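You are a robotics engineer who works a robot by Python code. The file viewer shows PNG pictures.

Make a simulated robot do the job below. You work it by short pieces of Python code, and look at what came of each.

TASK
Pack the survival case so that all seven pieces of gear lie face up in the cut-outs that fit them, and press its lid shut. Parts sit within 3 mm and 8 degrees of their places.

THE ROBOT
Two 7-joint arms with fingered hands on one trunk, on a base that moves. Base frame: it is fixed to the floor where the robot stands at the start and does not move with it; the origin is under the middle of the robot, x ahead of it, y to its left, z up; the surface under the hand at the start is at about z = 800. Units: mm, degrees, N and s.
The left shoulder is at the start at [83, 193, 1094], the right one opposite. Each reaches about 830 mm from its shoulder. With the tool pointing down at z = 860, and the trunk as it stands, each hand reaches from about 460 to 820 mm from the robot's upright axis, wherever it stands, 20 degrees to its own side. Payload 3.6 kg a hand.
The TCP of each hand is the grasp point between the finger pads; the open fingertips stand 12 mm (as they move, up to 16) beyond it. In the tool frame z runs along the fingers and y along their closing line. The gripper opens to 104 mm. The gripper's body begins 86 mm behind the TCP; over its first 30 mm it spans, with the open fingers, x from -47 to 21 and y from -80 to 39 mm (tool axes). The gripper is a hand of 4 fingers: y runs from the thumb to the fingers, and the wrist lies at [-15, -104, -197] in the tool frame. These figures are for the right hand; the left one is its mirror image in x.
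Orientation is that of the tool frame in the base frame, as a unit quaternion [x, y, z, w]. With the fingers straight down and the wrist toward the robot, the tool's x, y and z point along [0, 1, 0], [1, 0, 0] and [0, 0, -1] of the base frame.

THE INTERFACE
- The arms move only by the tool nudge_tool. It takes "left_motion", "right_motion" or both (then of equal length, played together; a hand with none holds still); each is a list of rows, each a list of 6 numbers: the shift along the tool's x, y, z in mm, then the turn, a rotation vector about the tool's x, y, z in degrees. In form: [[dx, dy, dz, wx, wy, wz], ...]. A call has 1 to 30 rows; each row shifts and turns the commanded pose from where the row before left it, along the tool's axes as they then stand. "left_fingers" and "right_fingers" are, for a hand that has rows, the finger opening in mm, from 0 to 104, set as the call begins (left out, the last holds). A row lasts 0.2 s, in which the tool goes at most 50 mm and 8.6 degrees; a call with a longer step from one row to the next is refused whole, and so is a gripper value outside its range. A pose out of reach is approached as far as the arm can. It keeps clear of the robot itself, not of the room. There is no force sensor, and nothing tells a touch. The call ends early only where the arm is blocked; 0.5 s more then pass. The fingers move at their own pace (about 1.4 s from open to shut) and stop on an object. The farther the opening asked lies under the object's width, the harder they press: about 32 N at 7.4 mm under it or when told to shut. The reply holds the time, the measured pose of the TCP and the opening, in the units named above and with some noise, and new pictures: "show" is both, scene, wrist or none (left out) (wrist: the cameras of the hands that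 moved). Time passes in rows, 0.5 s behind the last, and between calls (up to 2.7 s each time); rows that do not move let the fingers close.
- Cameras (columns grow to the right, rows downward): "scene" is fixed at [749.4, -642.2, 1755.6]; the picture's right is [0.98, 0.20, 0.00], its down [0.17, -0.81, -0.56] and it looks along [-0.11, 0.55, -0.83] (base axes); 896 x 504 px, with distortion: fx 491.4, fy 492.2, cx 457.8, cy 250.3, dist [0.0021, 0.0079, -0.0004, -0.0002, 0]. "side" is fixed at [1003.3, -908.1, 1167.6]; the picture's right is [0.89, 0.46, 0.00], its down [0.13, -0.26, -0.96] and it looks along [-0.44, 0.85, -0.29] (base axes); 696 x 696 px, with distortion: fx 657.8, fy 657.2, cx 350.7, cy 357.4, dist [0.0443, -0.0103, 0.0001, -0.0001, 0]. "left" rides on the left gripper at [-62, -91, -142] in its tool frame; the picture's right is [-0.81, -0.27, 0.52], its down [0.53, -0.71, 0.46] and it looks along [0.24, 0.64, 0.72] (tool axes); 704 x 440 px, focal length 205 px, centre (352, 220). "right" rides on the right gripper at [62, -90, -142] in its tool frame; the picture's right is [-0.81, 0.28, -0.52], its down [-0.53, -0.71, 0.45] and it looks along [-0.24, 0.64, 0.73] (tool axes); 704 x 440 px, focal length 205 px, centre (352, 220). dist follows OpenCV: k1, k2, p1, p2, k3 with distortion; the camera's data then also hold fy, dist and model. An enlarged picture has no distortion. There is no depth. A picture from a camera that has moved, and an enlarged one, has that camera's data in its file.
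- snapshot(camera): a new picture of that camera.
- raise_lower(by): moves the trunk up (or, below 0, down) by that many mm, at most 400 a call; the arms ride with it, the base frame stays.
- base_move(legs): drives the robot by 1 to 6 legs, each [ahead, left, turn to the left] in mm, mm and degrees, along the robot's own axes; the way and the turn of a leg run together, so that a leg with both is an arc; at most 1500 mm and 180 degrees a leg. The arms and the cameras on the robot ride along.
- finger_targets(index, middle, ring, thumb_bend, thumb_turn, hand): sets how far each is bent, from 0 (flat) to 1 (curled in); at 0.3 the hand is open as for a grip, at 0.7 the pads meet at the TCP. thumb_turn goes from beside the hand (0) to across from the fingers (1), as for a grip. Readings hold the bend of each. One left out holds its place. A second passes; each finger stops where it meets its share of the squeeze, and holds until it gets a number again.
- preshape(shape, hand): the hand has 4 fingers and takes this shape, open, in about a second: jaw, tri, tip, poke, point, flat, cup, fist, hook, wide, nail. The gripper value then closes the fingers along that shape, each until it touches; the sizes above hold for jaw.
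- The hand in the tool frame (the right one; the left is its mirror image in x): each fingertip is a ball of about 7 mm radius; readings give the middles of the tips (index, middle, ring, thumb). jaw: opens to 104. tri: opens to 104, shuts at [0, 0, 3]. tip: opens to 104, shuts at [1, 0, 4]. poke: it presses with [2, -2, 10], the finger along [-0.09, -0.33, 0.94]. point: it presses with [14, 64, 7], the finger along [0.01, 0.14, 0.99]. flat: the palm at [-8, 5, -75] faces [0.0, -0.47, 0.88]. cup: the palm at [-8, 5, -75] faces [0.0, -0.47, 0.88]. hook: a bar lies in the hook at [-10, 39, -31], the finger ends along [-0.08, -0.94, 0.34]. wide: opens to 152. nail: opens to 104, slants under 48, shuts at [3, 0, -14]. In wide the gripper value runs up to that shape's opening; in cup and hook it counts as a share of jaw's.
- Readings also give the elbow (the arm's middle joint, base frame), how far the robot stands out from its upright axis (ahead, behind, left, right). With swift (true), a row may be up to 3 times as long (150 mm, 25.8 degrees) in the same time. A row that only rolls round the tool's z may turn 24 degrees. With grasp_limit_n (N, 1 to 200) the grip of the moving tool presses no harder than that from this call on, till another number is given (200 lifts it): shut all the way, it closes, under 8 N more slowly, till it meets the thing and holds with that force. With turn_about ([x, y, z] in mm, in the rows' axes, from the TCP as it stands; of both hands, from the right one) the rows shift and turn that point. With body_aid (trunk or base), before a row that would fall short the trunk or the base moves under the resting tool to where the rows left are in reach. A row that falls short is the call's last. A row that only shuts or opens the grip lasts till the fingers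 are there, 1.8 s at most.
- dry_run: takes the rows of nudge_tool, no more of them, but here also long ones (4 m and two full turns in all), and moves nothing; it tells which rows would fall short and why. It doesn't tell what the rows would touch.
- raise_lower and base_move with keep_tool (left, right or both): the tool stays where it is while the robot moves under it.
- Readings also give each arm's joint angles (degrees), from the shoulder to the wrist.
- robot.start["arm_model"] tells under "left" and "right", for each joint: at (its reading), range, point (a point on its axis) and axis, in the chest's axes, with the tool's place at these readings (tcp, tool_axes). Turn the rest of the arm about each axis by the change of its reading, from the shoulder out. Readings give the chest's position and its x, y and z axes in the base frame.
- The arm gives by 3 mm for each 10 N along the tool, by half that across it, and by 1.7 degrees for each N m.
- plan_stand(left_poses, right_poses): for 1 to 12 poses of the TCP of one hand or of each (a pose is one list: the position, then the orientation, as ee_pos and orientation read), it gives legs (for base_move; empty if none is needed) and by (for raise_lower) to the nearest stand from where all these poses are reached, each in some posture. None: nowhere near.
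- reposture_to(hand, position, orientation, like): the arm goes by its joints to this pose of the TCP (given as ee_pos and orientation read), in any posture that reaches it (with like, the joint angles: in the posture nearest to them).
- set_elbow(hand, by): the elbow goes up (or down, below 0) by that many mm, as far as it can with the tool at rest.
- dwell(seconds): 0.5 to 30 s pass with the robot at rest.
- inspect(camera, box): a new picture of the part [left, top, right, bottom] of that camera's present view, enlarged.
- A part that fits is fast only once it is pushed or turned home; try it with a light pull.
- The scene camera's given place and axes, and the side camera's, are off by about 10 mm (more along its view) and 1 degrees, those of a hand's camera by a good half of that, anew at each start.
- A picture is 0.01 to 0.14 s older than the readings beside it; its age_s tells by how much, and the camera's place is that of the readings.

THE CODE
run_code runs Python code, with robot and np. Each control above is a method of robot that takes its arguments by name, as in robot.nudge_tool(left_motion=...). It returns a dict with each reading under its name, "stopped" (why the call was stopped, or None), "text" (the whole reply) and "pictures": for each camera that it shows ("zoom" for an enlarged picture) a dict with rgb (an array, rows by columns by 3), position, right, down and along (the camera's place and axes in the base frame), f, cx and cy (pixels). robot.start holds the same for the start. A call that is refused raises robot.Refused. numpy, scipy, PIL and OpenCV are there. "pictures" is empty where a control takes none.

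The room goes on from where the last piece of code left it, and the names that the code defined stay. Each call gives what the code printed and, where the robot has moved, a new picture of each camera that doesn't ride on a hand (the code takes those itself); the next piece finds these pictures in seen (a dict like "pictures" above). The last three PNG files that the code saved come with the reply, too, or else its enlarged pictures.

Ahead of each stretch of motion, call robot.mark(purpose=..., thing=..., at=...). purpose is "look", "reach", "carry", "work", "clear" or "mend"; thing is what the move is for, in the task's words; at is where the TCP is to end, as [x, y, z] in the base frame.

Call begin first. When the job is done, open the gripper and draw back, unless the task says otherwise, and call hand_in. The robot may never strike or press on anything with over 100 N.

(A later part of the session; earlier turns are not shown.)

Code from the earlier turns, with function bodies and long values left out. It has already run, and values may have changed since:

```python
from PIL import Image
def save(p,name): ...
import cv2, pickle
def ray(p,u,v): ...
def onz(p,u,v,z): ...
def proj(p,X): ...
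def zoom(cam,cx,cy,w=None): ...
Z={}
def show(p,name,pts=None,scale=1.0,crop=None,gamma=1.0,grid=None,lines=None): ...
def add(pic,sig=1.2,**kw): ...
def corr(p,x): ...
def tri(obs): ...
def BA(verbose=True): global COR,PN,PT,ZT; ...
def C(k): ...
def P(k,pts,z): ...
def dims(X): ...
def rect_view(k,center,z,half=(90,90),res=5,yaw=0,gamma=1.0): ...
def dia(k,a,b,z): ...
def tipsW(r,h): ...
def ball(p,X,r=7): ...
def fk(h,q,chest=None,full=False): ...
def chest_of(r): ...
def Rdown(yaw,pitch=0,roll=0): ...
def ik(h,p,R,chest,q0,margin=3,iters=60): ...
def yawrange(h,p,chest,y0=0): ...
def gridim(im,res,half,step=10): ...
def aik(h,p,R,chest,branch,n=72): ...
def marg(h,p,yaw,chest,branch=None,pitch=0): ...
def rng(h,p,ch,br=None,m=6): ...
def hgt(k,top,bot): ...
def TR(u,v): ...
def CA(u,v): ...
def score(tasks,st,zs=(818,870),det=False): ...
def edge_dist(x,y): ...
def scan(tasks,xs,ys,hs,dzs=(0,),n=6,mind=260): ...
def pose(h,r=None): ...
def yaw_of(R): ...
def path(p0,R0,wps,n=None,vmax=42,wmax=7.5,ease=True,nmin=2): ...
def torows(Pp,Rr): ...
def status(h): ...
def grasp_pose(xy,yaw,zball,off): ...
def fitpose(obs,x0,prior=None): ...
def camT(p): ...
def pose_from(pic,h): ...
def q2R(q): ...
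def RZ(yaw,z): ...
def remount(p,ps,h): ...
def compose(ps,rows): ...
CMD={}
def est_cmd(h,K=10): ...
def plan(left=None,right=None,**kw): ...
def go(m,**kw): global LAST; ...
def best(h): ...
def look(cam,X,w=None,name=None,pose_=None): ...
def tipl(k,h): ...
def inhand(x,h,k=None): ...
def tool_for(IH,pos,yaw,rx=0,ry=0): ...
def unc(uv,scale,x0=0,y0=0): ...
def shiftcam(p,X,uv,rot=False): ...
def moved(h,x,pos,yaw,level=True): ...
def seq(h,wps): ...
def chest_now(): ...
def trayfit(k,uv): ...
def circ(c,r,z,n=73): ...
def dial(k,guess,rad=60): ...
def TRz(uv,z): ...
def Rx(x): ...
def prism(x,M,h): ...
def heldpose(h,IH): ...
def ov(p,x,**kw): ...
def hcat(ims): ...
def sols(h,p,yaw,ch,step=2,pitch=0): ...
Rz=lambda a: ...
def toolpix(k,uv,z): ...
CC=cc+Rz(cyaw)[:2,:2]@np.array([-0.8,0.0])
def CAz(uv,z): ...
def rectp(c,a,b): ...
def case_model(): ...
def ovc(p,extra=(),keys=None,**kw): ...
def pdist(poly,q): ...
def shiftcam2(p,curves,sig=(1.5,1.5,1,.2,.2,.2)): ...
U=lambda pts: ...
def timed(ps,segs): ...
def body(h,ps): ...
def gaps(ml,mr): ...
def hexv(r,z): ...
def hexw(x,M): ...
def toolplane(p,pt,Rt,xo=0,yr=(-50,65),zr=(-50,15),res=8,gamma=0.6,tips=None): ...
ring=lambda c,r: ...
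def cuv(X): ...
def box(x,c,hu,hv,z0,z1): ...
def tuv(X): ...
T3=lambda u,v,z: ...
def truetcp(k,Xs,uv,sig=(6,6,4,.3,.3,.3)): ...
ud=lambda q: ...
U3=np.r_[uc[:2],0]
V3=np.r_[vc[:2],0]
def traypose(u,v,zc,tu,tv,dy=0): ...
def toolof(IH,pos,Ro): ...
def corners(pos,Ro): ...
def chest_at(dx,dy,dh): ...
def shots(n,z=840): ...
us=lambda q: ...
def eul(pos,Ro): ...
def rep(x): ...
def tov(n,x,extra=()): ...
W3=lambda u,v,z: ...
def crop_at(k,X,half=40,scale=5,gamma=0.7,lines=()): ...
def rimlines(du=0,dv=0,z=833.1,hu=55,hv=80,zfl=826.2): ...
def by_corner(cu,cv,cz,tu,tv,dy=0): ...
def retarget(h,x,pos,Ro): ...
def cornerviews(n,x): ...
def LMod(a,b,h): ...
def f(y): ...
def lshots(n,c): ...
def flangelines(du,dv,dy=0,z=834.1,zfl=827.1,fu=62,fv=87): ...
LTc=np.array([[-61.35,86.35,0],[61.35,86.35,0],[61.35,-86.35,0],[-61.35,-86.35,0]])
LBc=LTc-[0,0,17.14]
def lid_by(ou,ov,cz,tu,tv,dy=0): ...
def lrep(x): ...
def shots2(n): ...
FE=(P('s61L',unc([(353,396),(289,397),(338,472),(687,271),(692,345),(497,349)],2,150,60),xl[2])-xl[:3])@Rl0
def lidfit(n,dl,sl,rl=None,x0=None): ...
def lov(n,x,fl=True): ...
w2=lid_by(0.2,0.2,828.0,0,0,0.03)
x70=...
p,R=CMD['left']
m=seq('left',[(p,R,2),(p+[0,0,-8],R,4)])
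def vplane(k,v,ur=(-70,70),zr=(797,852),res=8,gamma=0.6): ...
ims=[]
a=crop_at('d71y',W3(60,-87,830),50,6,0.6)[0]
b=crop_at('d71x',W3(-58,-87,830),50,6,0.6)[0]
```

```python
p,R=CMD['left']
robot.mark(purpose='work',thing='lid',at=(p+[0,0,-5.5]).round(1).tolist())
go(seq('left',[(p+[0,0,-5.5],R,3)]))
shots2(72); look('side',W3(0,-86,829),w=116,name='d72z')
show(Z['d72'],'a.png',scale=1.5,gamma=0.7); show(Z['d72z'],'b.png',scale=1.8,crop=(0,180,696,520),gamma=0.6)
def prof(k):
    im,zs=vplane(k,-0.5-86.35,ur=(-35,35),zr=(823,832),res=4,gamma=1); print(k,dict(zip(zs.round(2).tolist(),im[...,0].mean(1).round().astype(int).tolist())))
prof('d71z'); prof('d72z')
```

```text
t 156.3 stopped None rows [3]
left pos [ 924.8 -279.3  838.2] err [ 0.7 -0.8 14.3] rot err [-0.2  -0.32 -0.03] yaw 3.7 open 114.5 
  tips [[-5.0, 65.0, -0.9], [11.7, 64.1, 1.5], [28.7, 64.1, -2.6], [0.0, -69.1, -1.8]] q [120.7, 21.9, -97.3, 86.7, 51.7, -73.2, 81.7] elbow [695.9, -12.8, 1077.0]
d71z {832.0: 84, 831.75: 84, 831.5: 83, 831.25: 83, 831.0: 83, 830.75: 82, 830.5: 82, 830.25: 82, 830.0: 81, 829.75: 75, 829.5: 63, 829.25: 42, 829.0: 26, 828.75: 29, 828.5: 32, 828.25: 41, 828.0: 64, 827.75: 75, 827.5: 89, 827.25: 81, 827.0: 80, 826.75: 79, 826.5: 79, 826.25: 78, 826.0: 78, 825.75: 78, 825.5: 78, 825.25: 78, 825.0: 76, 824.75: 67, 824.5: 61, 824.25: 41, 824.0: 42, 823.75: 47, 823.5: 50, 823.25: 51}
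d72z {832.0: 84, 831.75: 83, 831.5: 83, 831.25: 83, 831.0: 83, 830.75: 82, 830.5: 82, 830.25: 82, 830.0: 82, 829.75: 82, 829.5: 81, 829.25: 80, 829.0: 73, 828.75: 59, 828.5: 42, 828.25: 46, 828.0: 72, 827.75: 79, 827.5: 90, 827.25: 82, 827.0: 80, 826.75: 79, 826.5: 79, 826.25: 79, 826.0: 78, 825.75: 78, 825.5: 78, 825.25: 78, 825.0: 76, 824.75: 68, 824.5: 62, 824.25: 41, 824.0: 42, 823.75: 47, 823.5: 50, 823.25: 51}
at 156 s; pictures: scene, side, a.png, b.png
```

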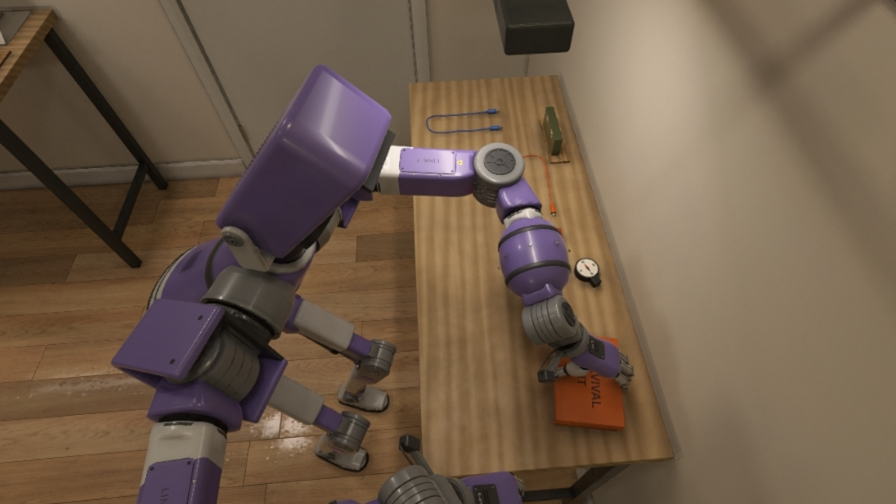

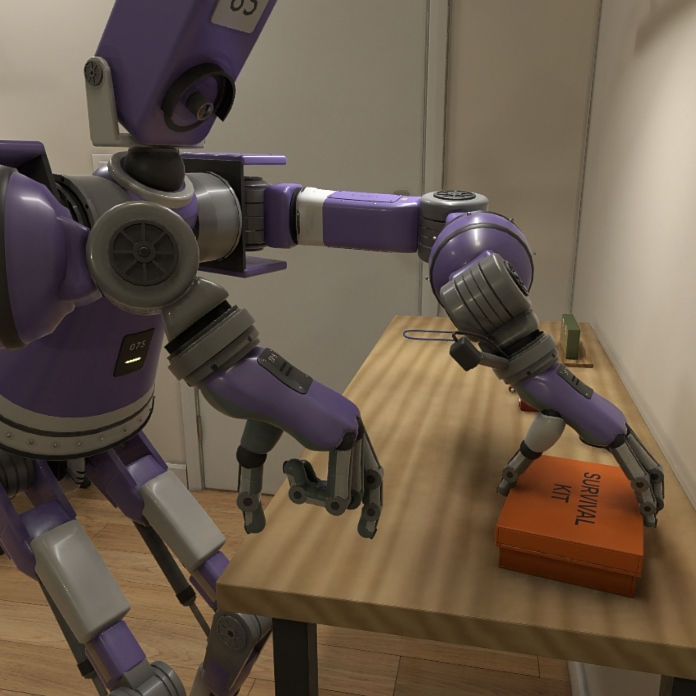

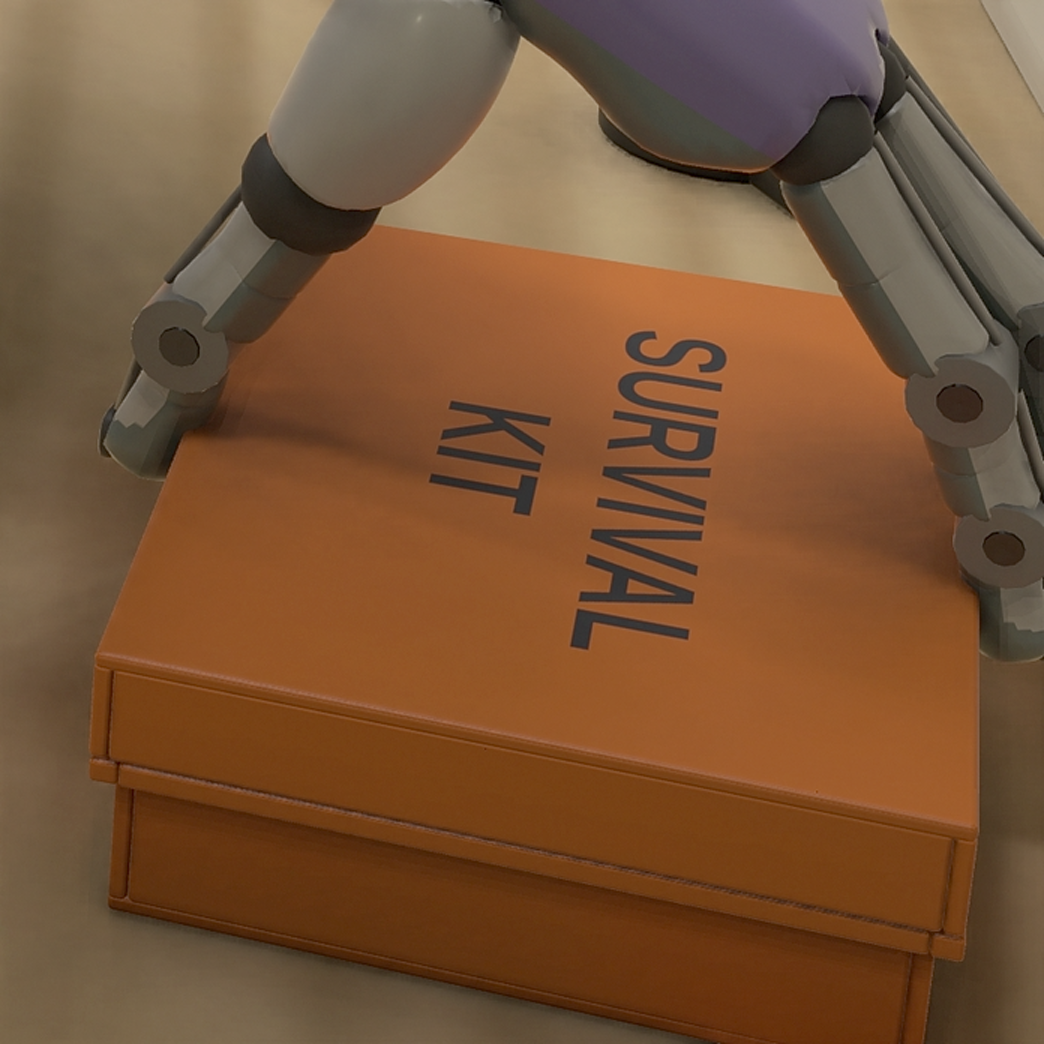

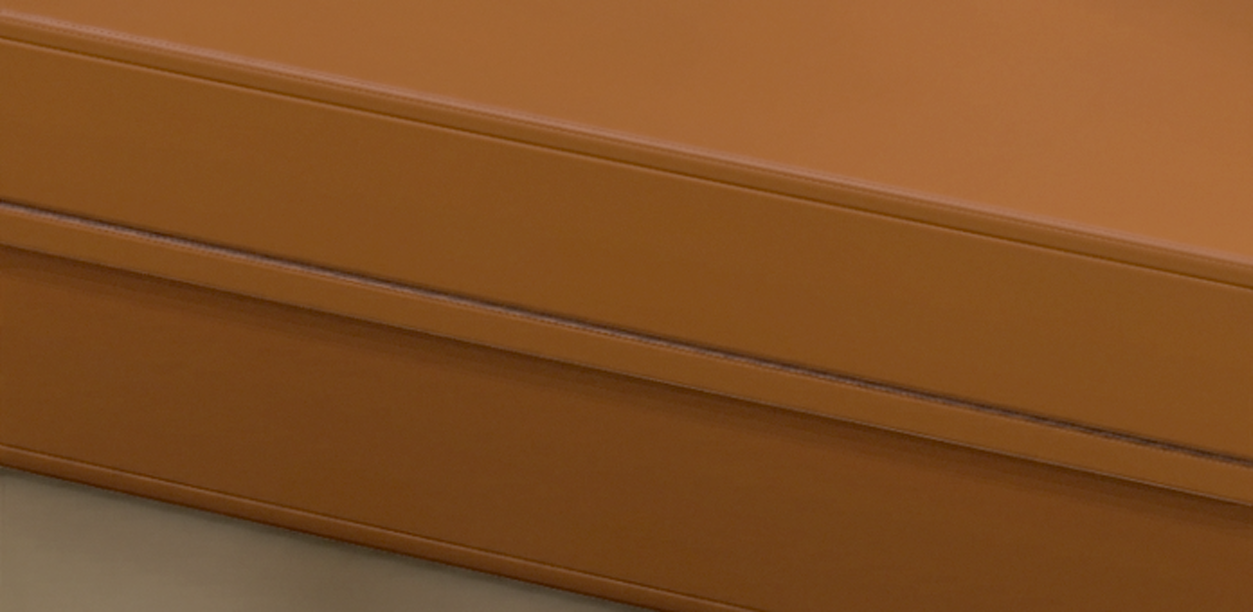

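```python
p,R=CMD['left']
robot.mark(purpose='work',thing='lid',at=(p+[0,0,17]).round(1).tolist())
go(seq('left',[(p+[0,0,13],R,2),(p+[0,0,17],R,2)]))
shots2(73); look('side',W3(0,-86,829),w=116,name='d73z')
show(Z['d73'],'a.png',scale=1.5,gamma=0.7); show(Z['d73z'],'b.png',scale=1.8,crop=(0,180,696,520),gamma=0.6); show(Z['r73_a'],'c.png',scale=1.5,gamma=0.7)
im,zs=vplane('d73z',-0.5-86.35,ur=(-35,35),zr=(823,835),res=4,gamma=1); print(dict(zip(zs.round(2).tolist(),im[...,0].mean(1).round().astype(int).tolist())))
```

```text
t 157.2 stopped None rows [4]
left pos [ 924.1 -278.5  839.2] err [ 0.  -0.  -1.7] rot err [ 0.02  0.25 -0.28] yaw 3.5 open 113.8 
  tips [[-5.0, 65.0, -0.9], [11.7, 64.7, 1.9], [28.2, 64.0, -2.4], [-0.3, -67.6, -2.0]] q [120.9, 22.3, -96.7, 87.1, 52.4, -73.7, 81.1] elbow [694.9, -11.2, 1076.6]
{835.0: 84, 834.75: 84, 834.5: 84, 834.25: 84, 834.0: 84, 833.75: 84, 833.5: 84, 833.25: 84, 833.0: 84, 832.75: 84, 832.5: 84, 832.25: 84, 832.0: 84, 831.75: 83, 831.5: 83, 831.25: 83, 831.0: 83, 830.75: 82, 830.5: 82, 830.25: 82, 830.0: 82, 829.75: 82, 829.5: 81, 829.25: 80, 829.0: 72, 828.75: 57, 828.5: 40, 828.25: 47, 828.0: 73, 827.75: 80, 827.5: 90, 827.25: 82, 827.0: 80, 826.75: 79, 826.5: 79, 826.25: 79, 826.0: 78, 825.75: 78, 825.5: 78, 825.25: 78, 825.0: 76, 824.75: 67, 824.5: 61, 824.25: 41, 824.0: 42, 823.75: 47, 823.5: 50, 823.25: 51}
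at 157 s; pictures: scene, side, a.png, b.png, c.png
```

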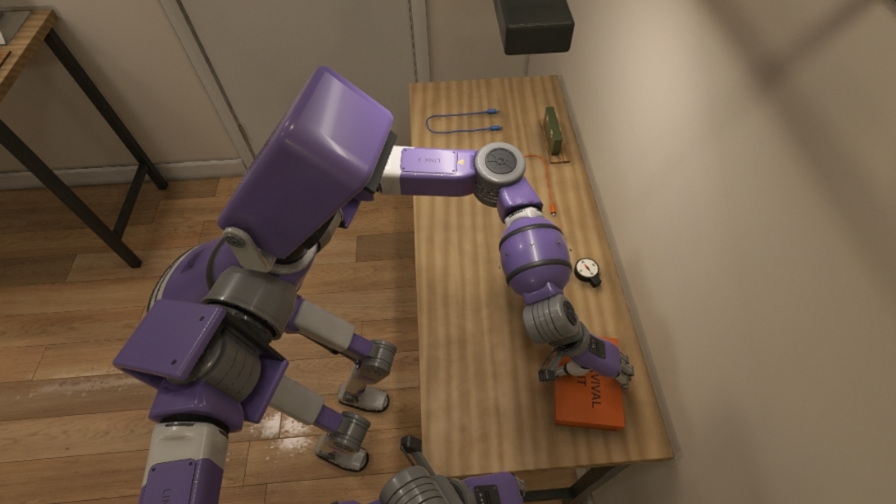

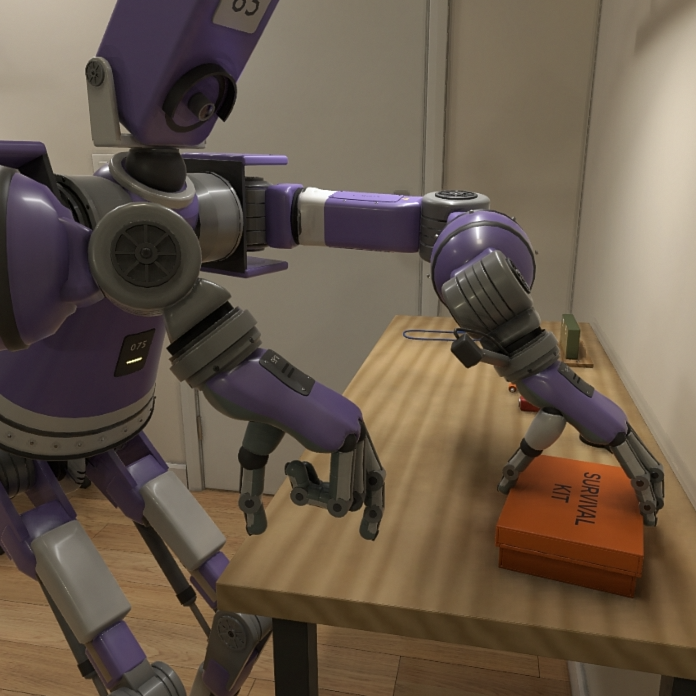

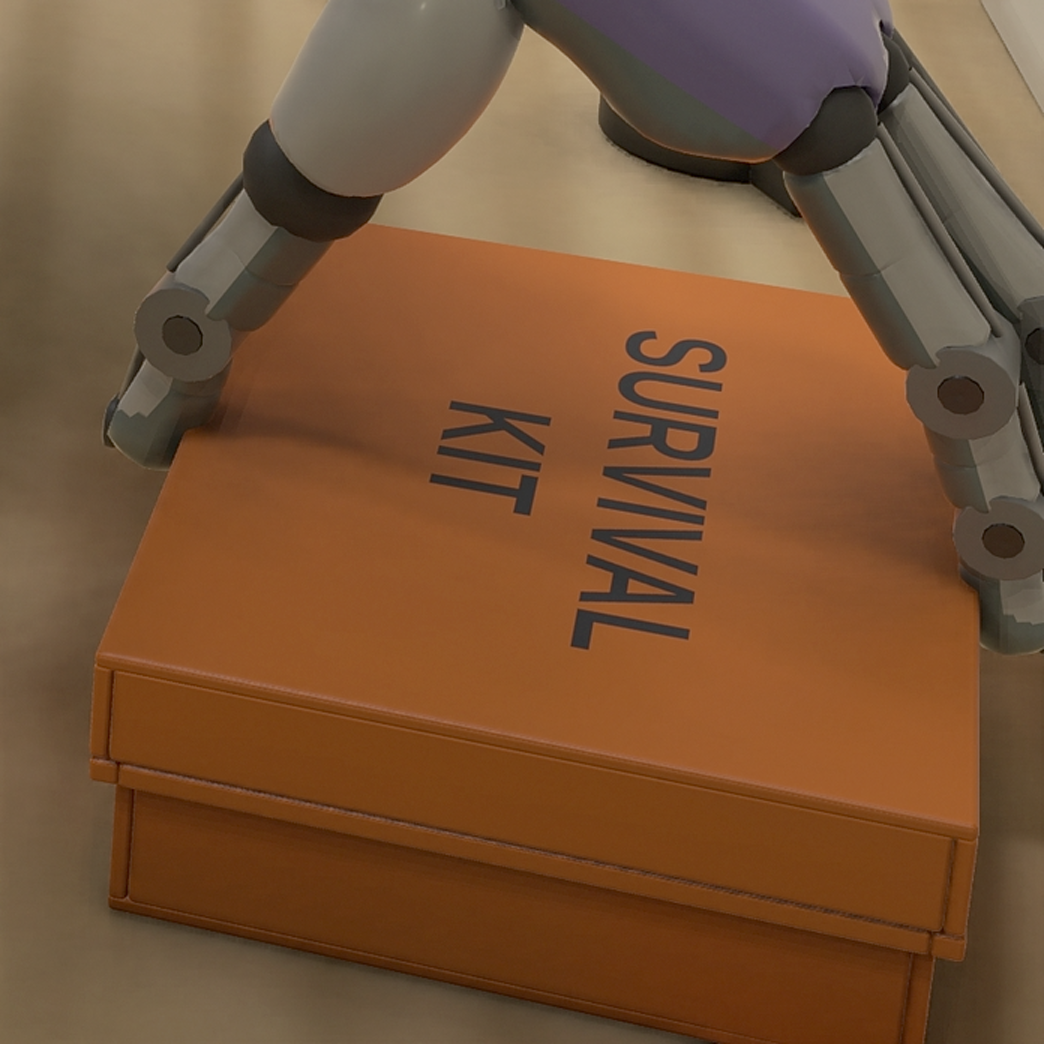

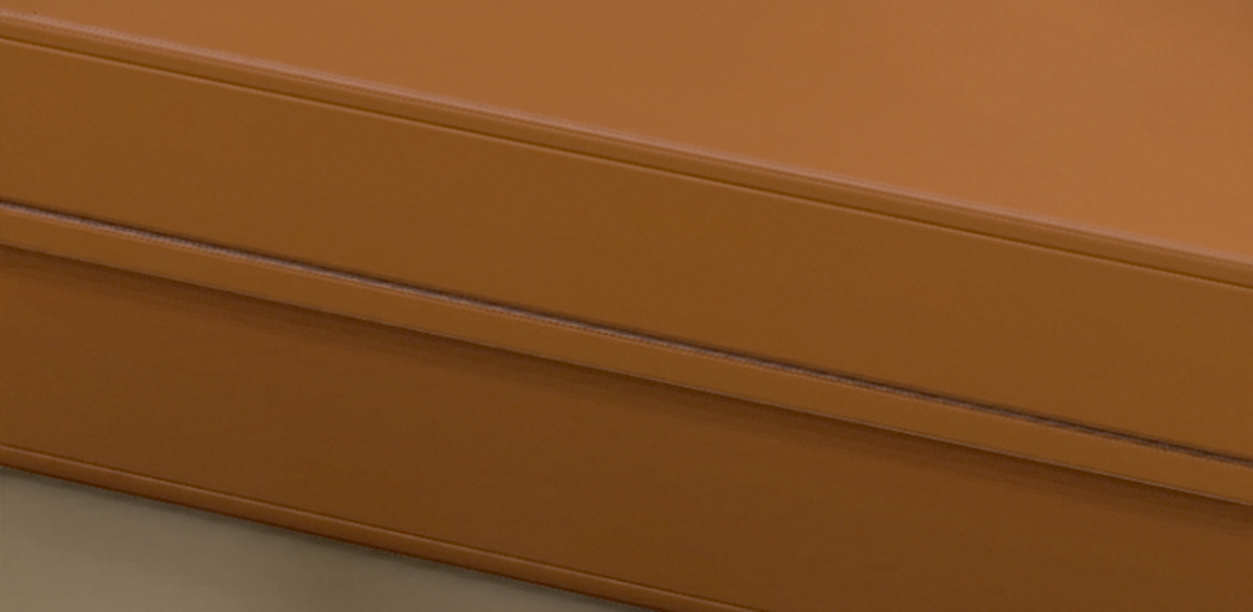

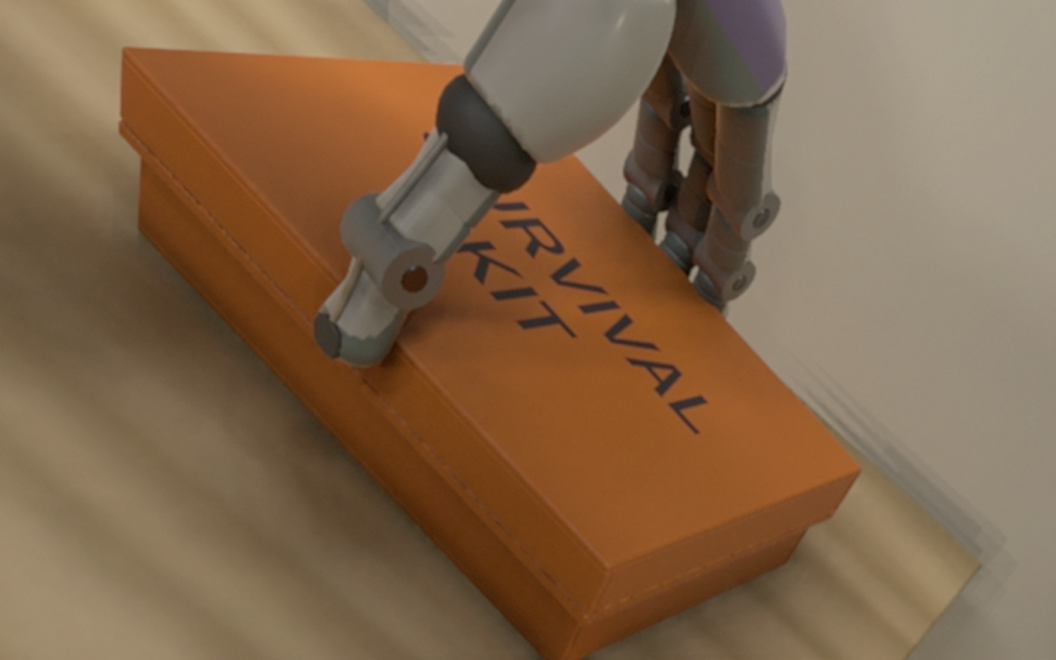

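```python
look('side',W3(52,-86,829),w=116,name='d73y'); look('side',W3(-52,-86,829),w=116,name='d73x'); look('scene',W3(0,-80,829),name='s73z'); look('left',W3(-61,-60,829),w=117,name='l73_z'); look('right',W3(-61,-80,829),w=117,name='r73_z')
a=crop_at('d73y',W3(60,-87,830),50,6,0.6)[0]; b=crop_at('d73x',W3(-58,-87,830),50,6,0.6)[0]; Image.fromarray(np.hstack([b,a])).save('a.png')
a=crop_at('s73z',W3(60,-87,830),40,7,0.6)[0]; b=crop_at('s73z',W3(-58,-87,830),40,7,0.6)[0]; Image.fromarray(np.hstack([b,a])).save('b.png')
Image.fromarray(np.vstack([show(Z['l73_z'],None,scale=1.3,gamma=0.6),show(Z['r73_z'],None,scale=1.3,gamma=0.6)])).save('c.png')
x73=lidfit(73,[(LTc[3],(95,653)),(LTc[2],(979,829)),(LBc[3],(91,756)),(LBc[2],(967,936)),(FE[0],(577,609)),(FE[1],(570,648)),(FE[2],(689,640)),(FE[3],(451,401)),(FE[4],(550,416)),(FE[5],(529,517))],[(LTc[3],(188,868))],x0=x70)
im,zs=vplane('d73z',-0.5-86.35,ur=(-35,35),zr=(842,850),res=4,gamma=1); print(dict(zip(zs.round(2).tolist(),im[...,0].mean(1).round().astype(int).tolist())))
```

```text
fit [ 922.24 -273.93  845.91    0.36   -0.15    4.75] sd [0.14 0.45 0.27 0.13 0.14 0.12] maxres 1.68
tilt [ 0.36 -0.15] dyaw -0.19 top z 845.91
[[  1.11   1.31 829.16]
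 [  1.11   0.9  829.47]
 [  0.54   0.91 828.38]
 [  0.54   1.32 828.06]]
{850.0: 121, 849.75: 121, 849.5: 121, 849.25: 121, 849.0: 121, 848.75: 121, 848.5: 121, 848.25: 121, 848.0: 121, 847.75: 121, 847.5: 121, 847.25: 121, 847.0: 122, 846.75: 123, 846.5: 124, 846.25: 127, 846.0: 119, 845.75: 98, 845.5: 105, 845.25: 95, 845.0: 88, 844.75: 86, 844.5: 86, 844.25: 82, 844.0: 69, 843.75: 90, 843.5: 102, 843.25: 89, 843.0: 86, 842.75: 86, 842.5: 86, 842.25: 86}
at 157 s; pictures: a.png, b.png, c.png
```

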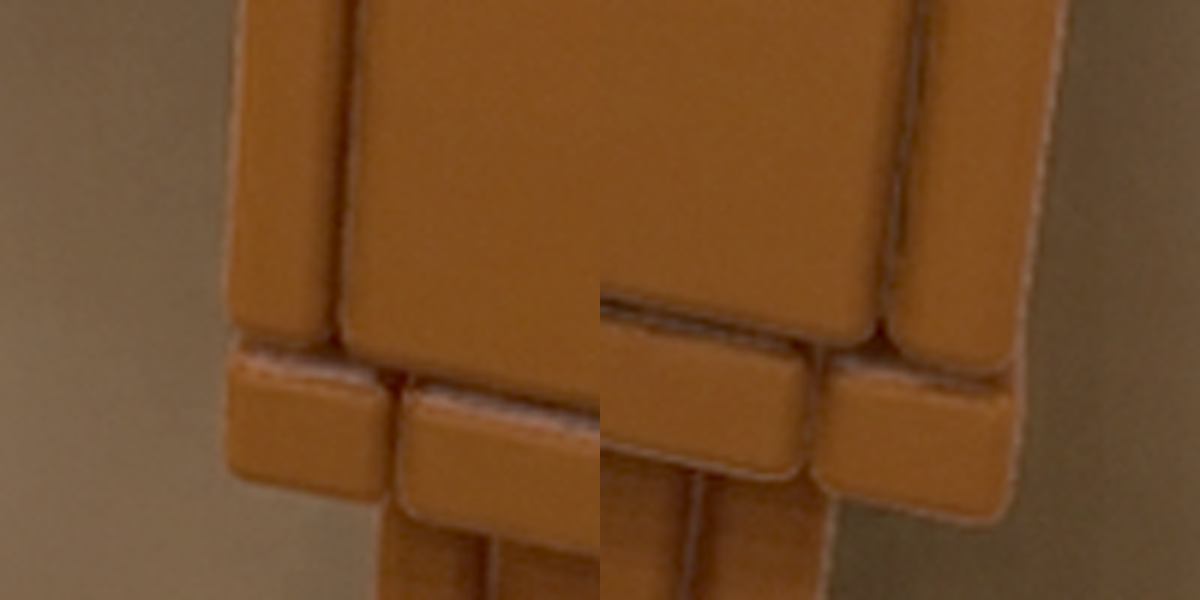

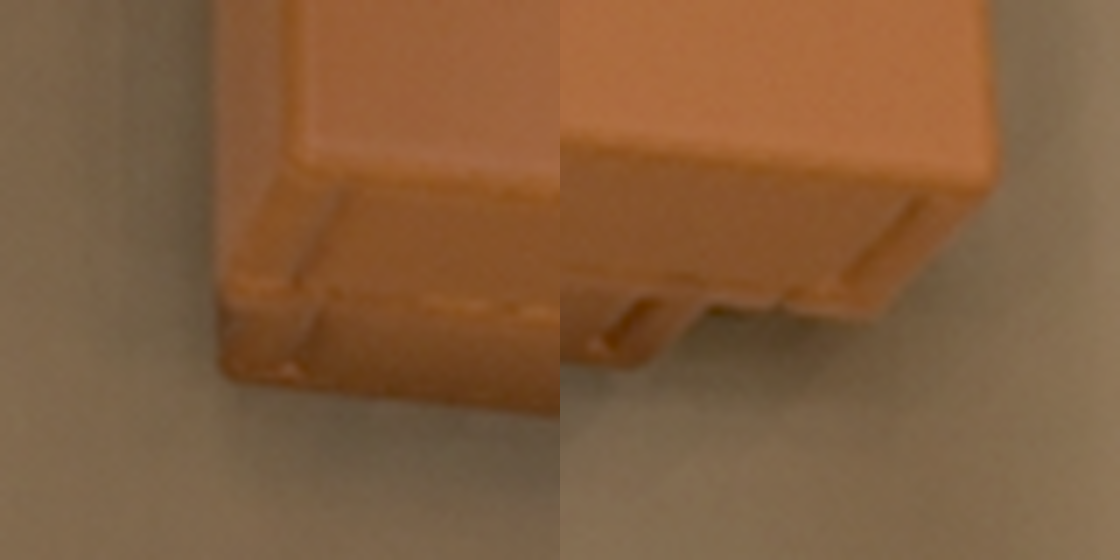

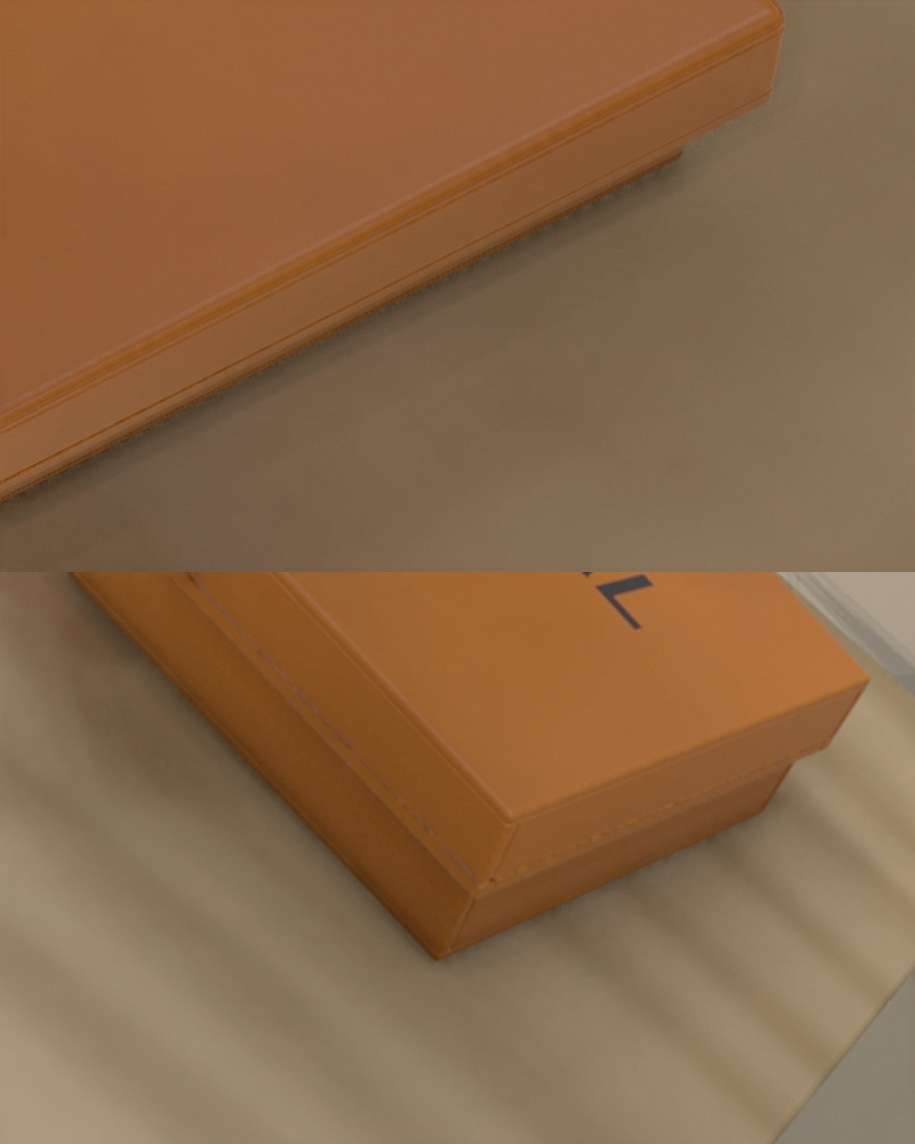

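```python
p,R=CMD['left']
robot.mark(purpose='work',thing='lid',at=(p+[0,0,2.5]).round(1).tolist())
go(seq('left',[(p+[0,0,2.5],R,2)]))
shots2(74); look('side',W3(0,-86,829),w=116,name='d74z')
show(Z['d74'],'a.png',scale=1.5,gamma=0.7); show(Z['d74z'],'b.png',scale=1.8,crop=(0,180,696,520),gamma=0.6); show(Z['r74_a'],'c.png',scale=1.5,gamma=0.7)
im,zs=vplane('d74z',-0.5-86.35,ur=(-35,35),zr=(823,835),res=4,gamma=1); print(dict(zip(zs.round(2).tolist(),im[...,0].mean(1).round().astype(int).tolist())))
```

```text
t 158.0 stopped None rows [2]
left pos [ 924.4 -278.   841.1] err [ 0.3  0.5 -2.3] rot err [ 0.02  0.09 -0.2 ] yaw 3.6 open 113.6 
  tips [[-4.6, 64.5, -1.9], [11.7, 64.7, 1.9], [28.2, 64.0, -2.4], [-2.3, -66.8, -2.4]] q [121.0, 22.4, -96.7, 87.6, 52.1, -74.0, 81.4] elbow [696.2, -9.2, 1076.7]
{835.0: 84, 834.75: 83, 834.5: 84, 834.25: 83, 834.0: 84, 833.75: 84, 833.5: 84, 833.25: 83, 833.0: 84, 832.75: 84, 832.5: 84, 832.25: 84, 832.0: 84, 831.75: 83, 831.5: 83, 831.25: 83, 831.0: 83, 830.75: 82, 830.5: 82, 830.25: 82, 830.0: 81, 829.75: 78, 829.5: 71, 829.25: 61, 829.0: 54, 828.75: 54, 828.5: 61, 828.25: 72, 828.0: 82, 827.75: 84, 827.5: 84, 827.25: 81, 827.0: 79, 826.75: 79, 826.5: 79, 826.25: 78, 826.0: 78, 825.75: 77, 825.5: 74, 825.25: 68, 825.0: 61, 824.75: 54, 824.5: 50, 824.25: 47, 824.0: 48, 823.75: 50, 823.5: 52, 823.25: 54}
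at 158 s; pictures: scene, side, a.png, b.png, c.png
```

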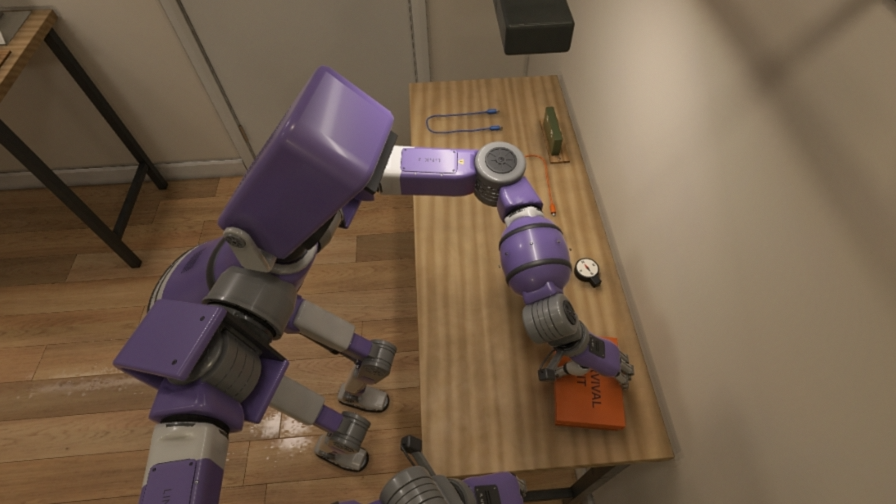

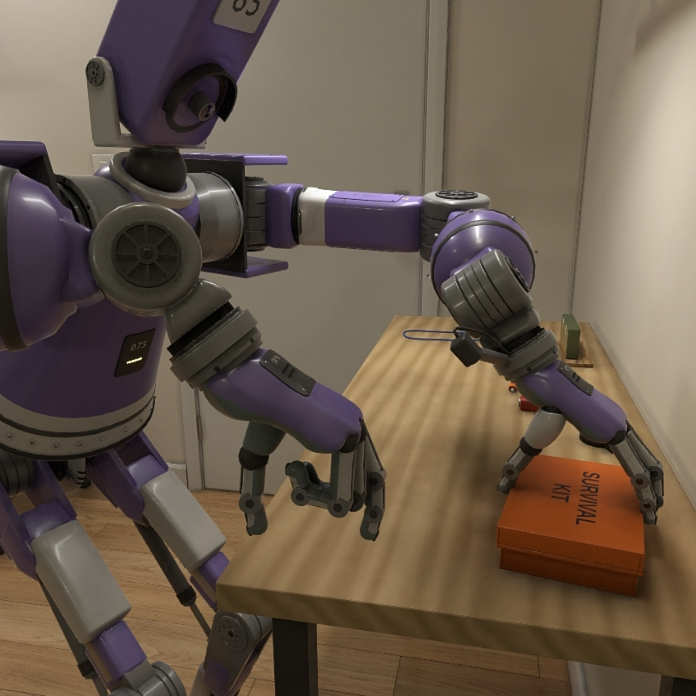

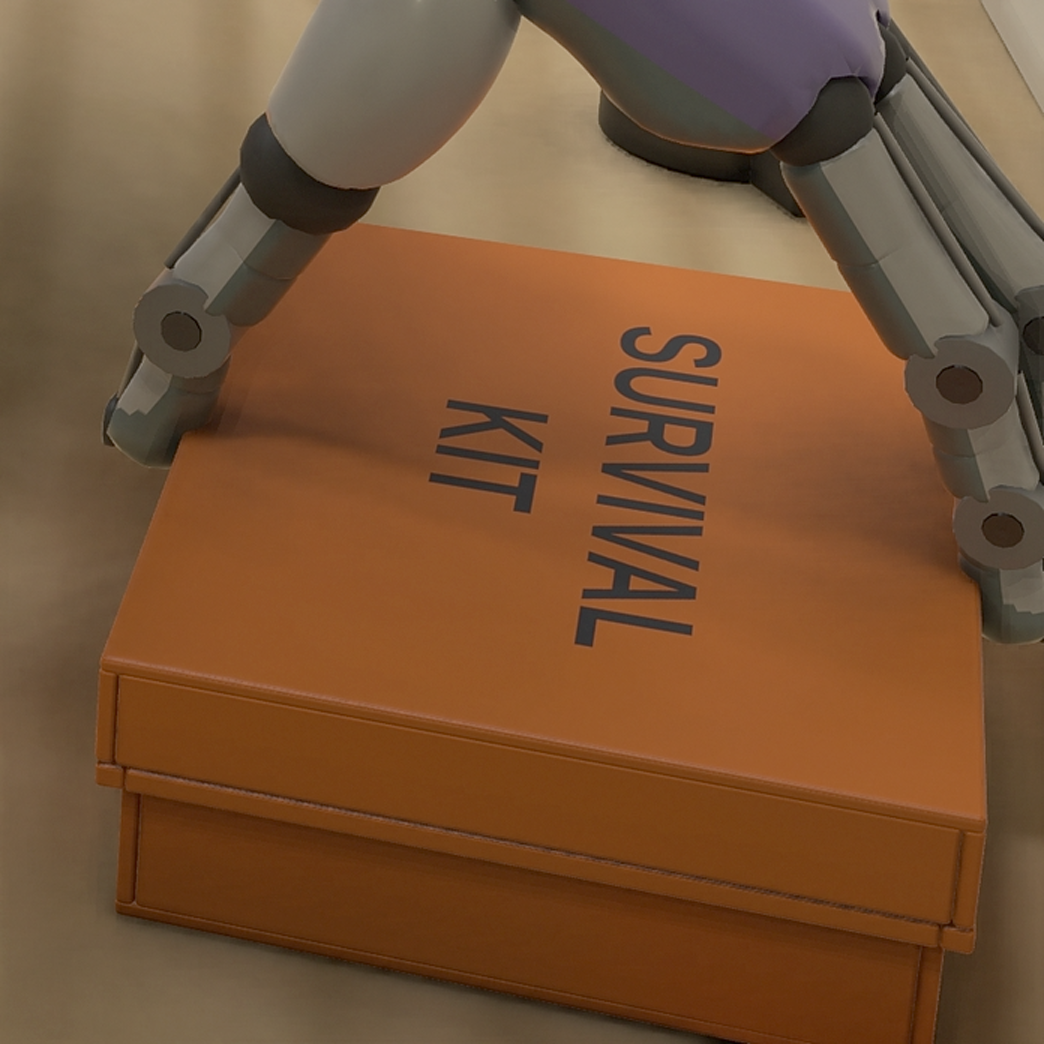

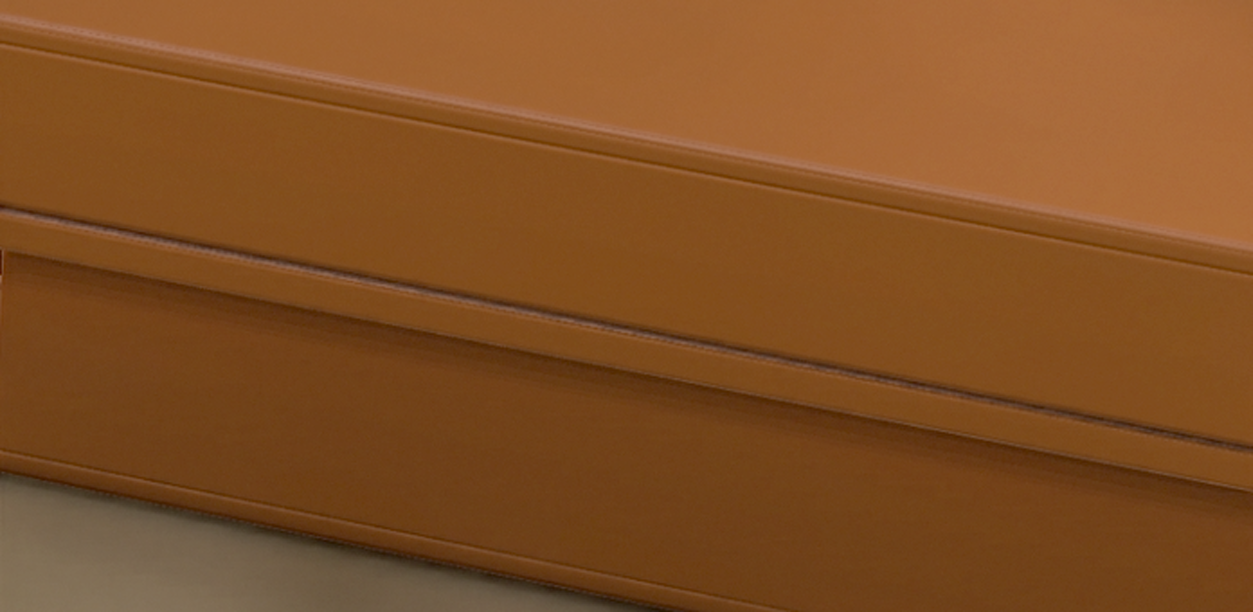

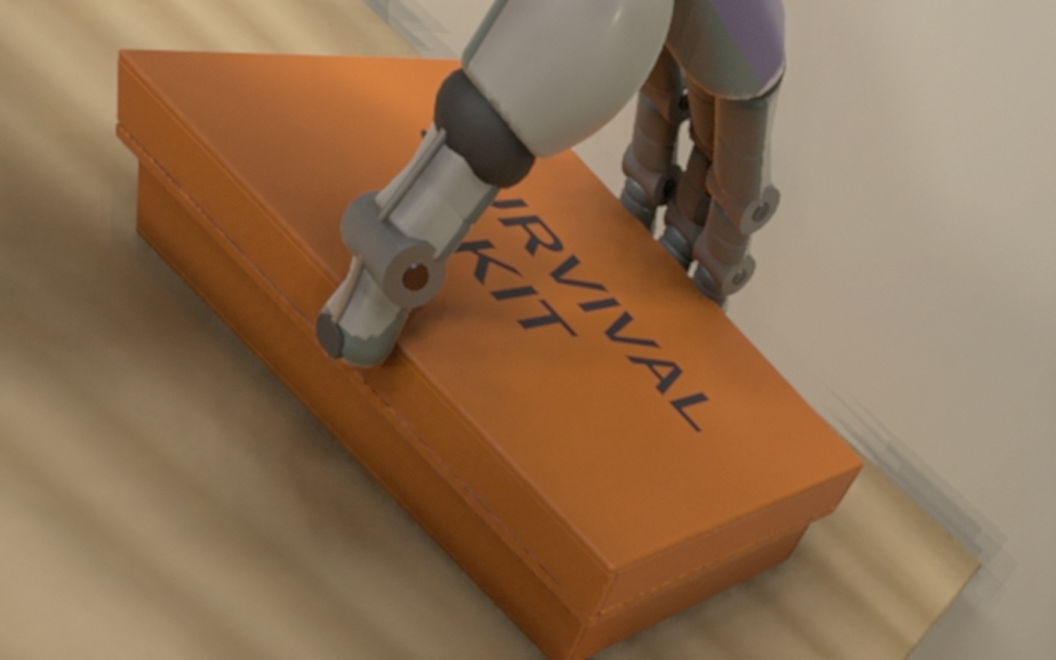

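```python
p,R=CMD['left']
robot.mark(purpose='clear',thing='lid',at=[770,-170,935])
go(seq('left',[(p+[0,0,-5.0],R,2)]))
p,R=CMD['left']
m=timed(CMD['left'],[(None,3,0),([(p+[0,0,10],R)],1,False),([(p+[-6,3,48],R),(np.array([770,-170,935.]),Rdown(-12,0))],8,True)])
print(np.linalg.norm(np.array(m)[:,:3],axis=1).round(0)); d=robot.dry_run(left_motion=m); print(d['text'].split('\n')[0]); assert d['text'].startswith('every')
go({'left_motion':m},left_fingers=142)
shots2(75); look('side',W3(0,-86,829),w=116,name='d75z')
show(Z['d75'],'a.png',scale=1.5,gamma=0.7); show(Z['s75'],'b.png',scale=2,crop=(220,0,680,504),gamma=0.7)
look('left',np.r_[CC[:2],830],w=230,name='l75_z'); show(Z['l75_z'],'c.png',scale=1.6,gamma=0.7)
prof('d75z')
```

```text
t 158.7 stopped None rows [2]
left pos [ 925.8 -277.9  841.4] err [1.7 0.6 3. ] rot err [-0.06  0.17 -0.11] yaw 3.6 open 113.7 
  tips [[-4.5, 66.0, -1.0], [11.7, 64.7, 1.9], [28.2, 64.0, -2.4], [-1.0, -66.9, -1.1]] q [120.7, 22.2, -96.6, 87.0, 52.3, -73.9, 81.2] elbow [695.4, -9.2, 1077.3]
[ 0.  0.  0. 10. 18. 24. 21. 28. 36. 44. 40. 22.]
every row is in reach
t 162.4 stopped None rows [12]
left pos [ 770.3 -171.3  934.5] err [ 0.3 -1.3 -0.5] rot err [-0.19 -0.31  0.23] yaw -11.8 open 141.3 
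  tips [[-5.5, 76.9, -9.5], [11.2, 77.3, -9.6], [27.1, 77.6, -13.6], [-0.3, -78.9, -10.8]] q [132.3, 55.9, -91.2, 134.1, 62.5, -79.4, 74.3] elbow [606.9, 147.6, 1120.8]
d75z {832.0: 82, 831.75: 82, 831.5: 82, 831.25: 82, 831.0: 82, 830.75: 82, 830.5: 81, 830.25: 81, 830.0: 81, 829.75: 81, 829.5: 81, 829.25: 80, 829.0: 79, 828.75: 70, 828.5: 56, 828.25: 42, 828.0: 48, 827.75: 69, 827.5: 85, 827.25: 87, 827.0: 85, 826.75: 81, 826.5: 80, 826.25: 79, 826.0: 79, 825.75: 79, 825.5: 79, 825.25: 79, 825.0: 78, 824.75: 75, 824.5: 70, 824.25: 58, 824.0: 46, 823.75: 44, 823.5: 47, 823.25: 50}
at 162 s; pictures: scene, side, a.png, b.png, c.png
```

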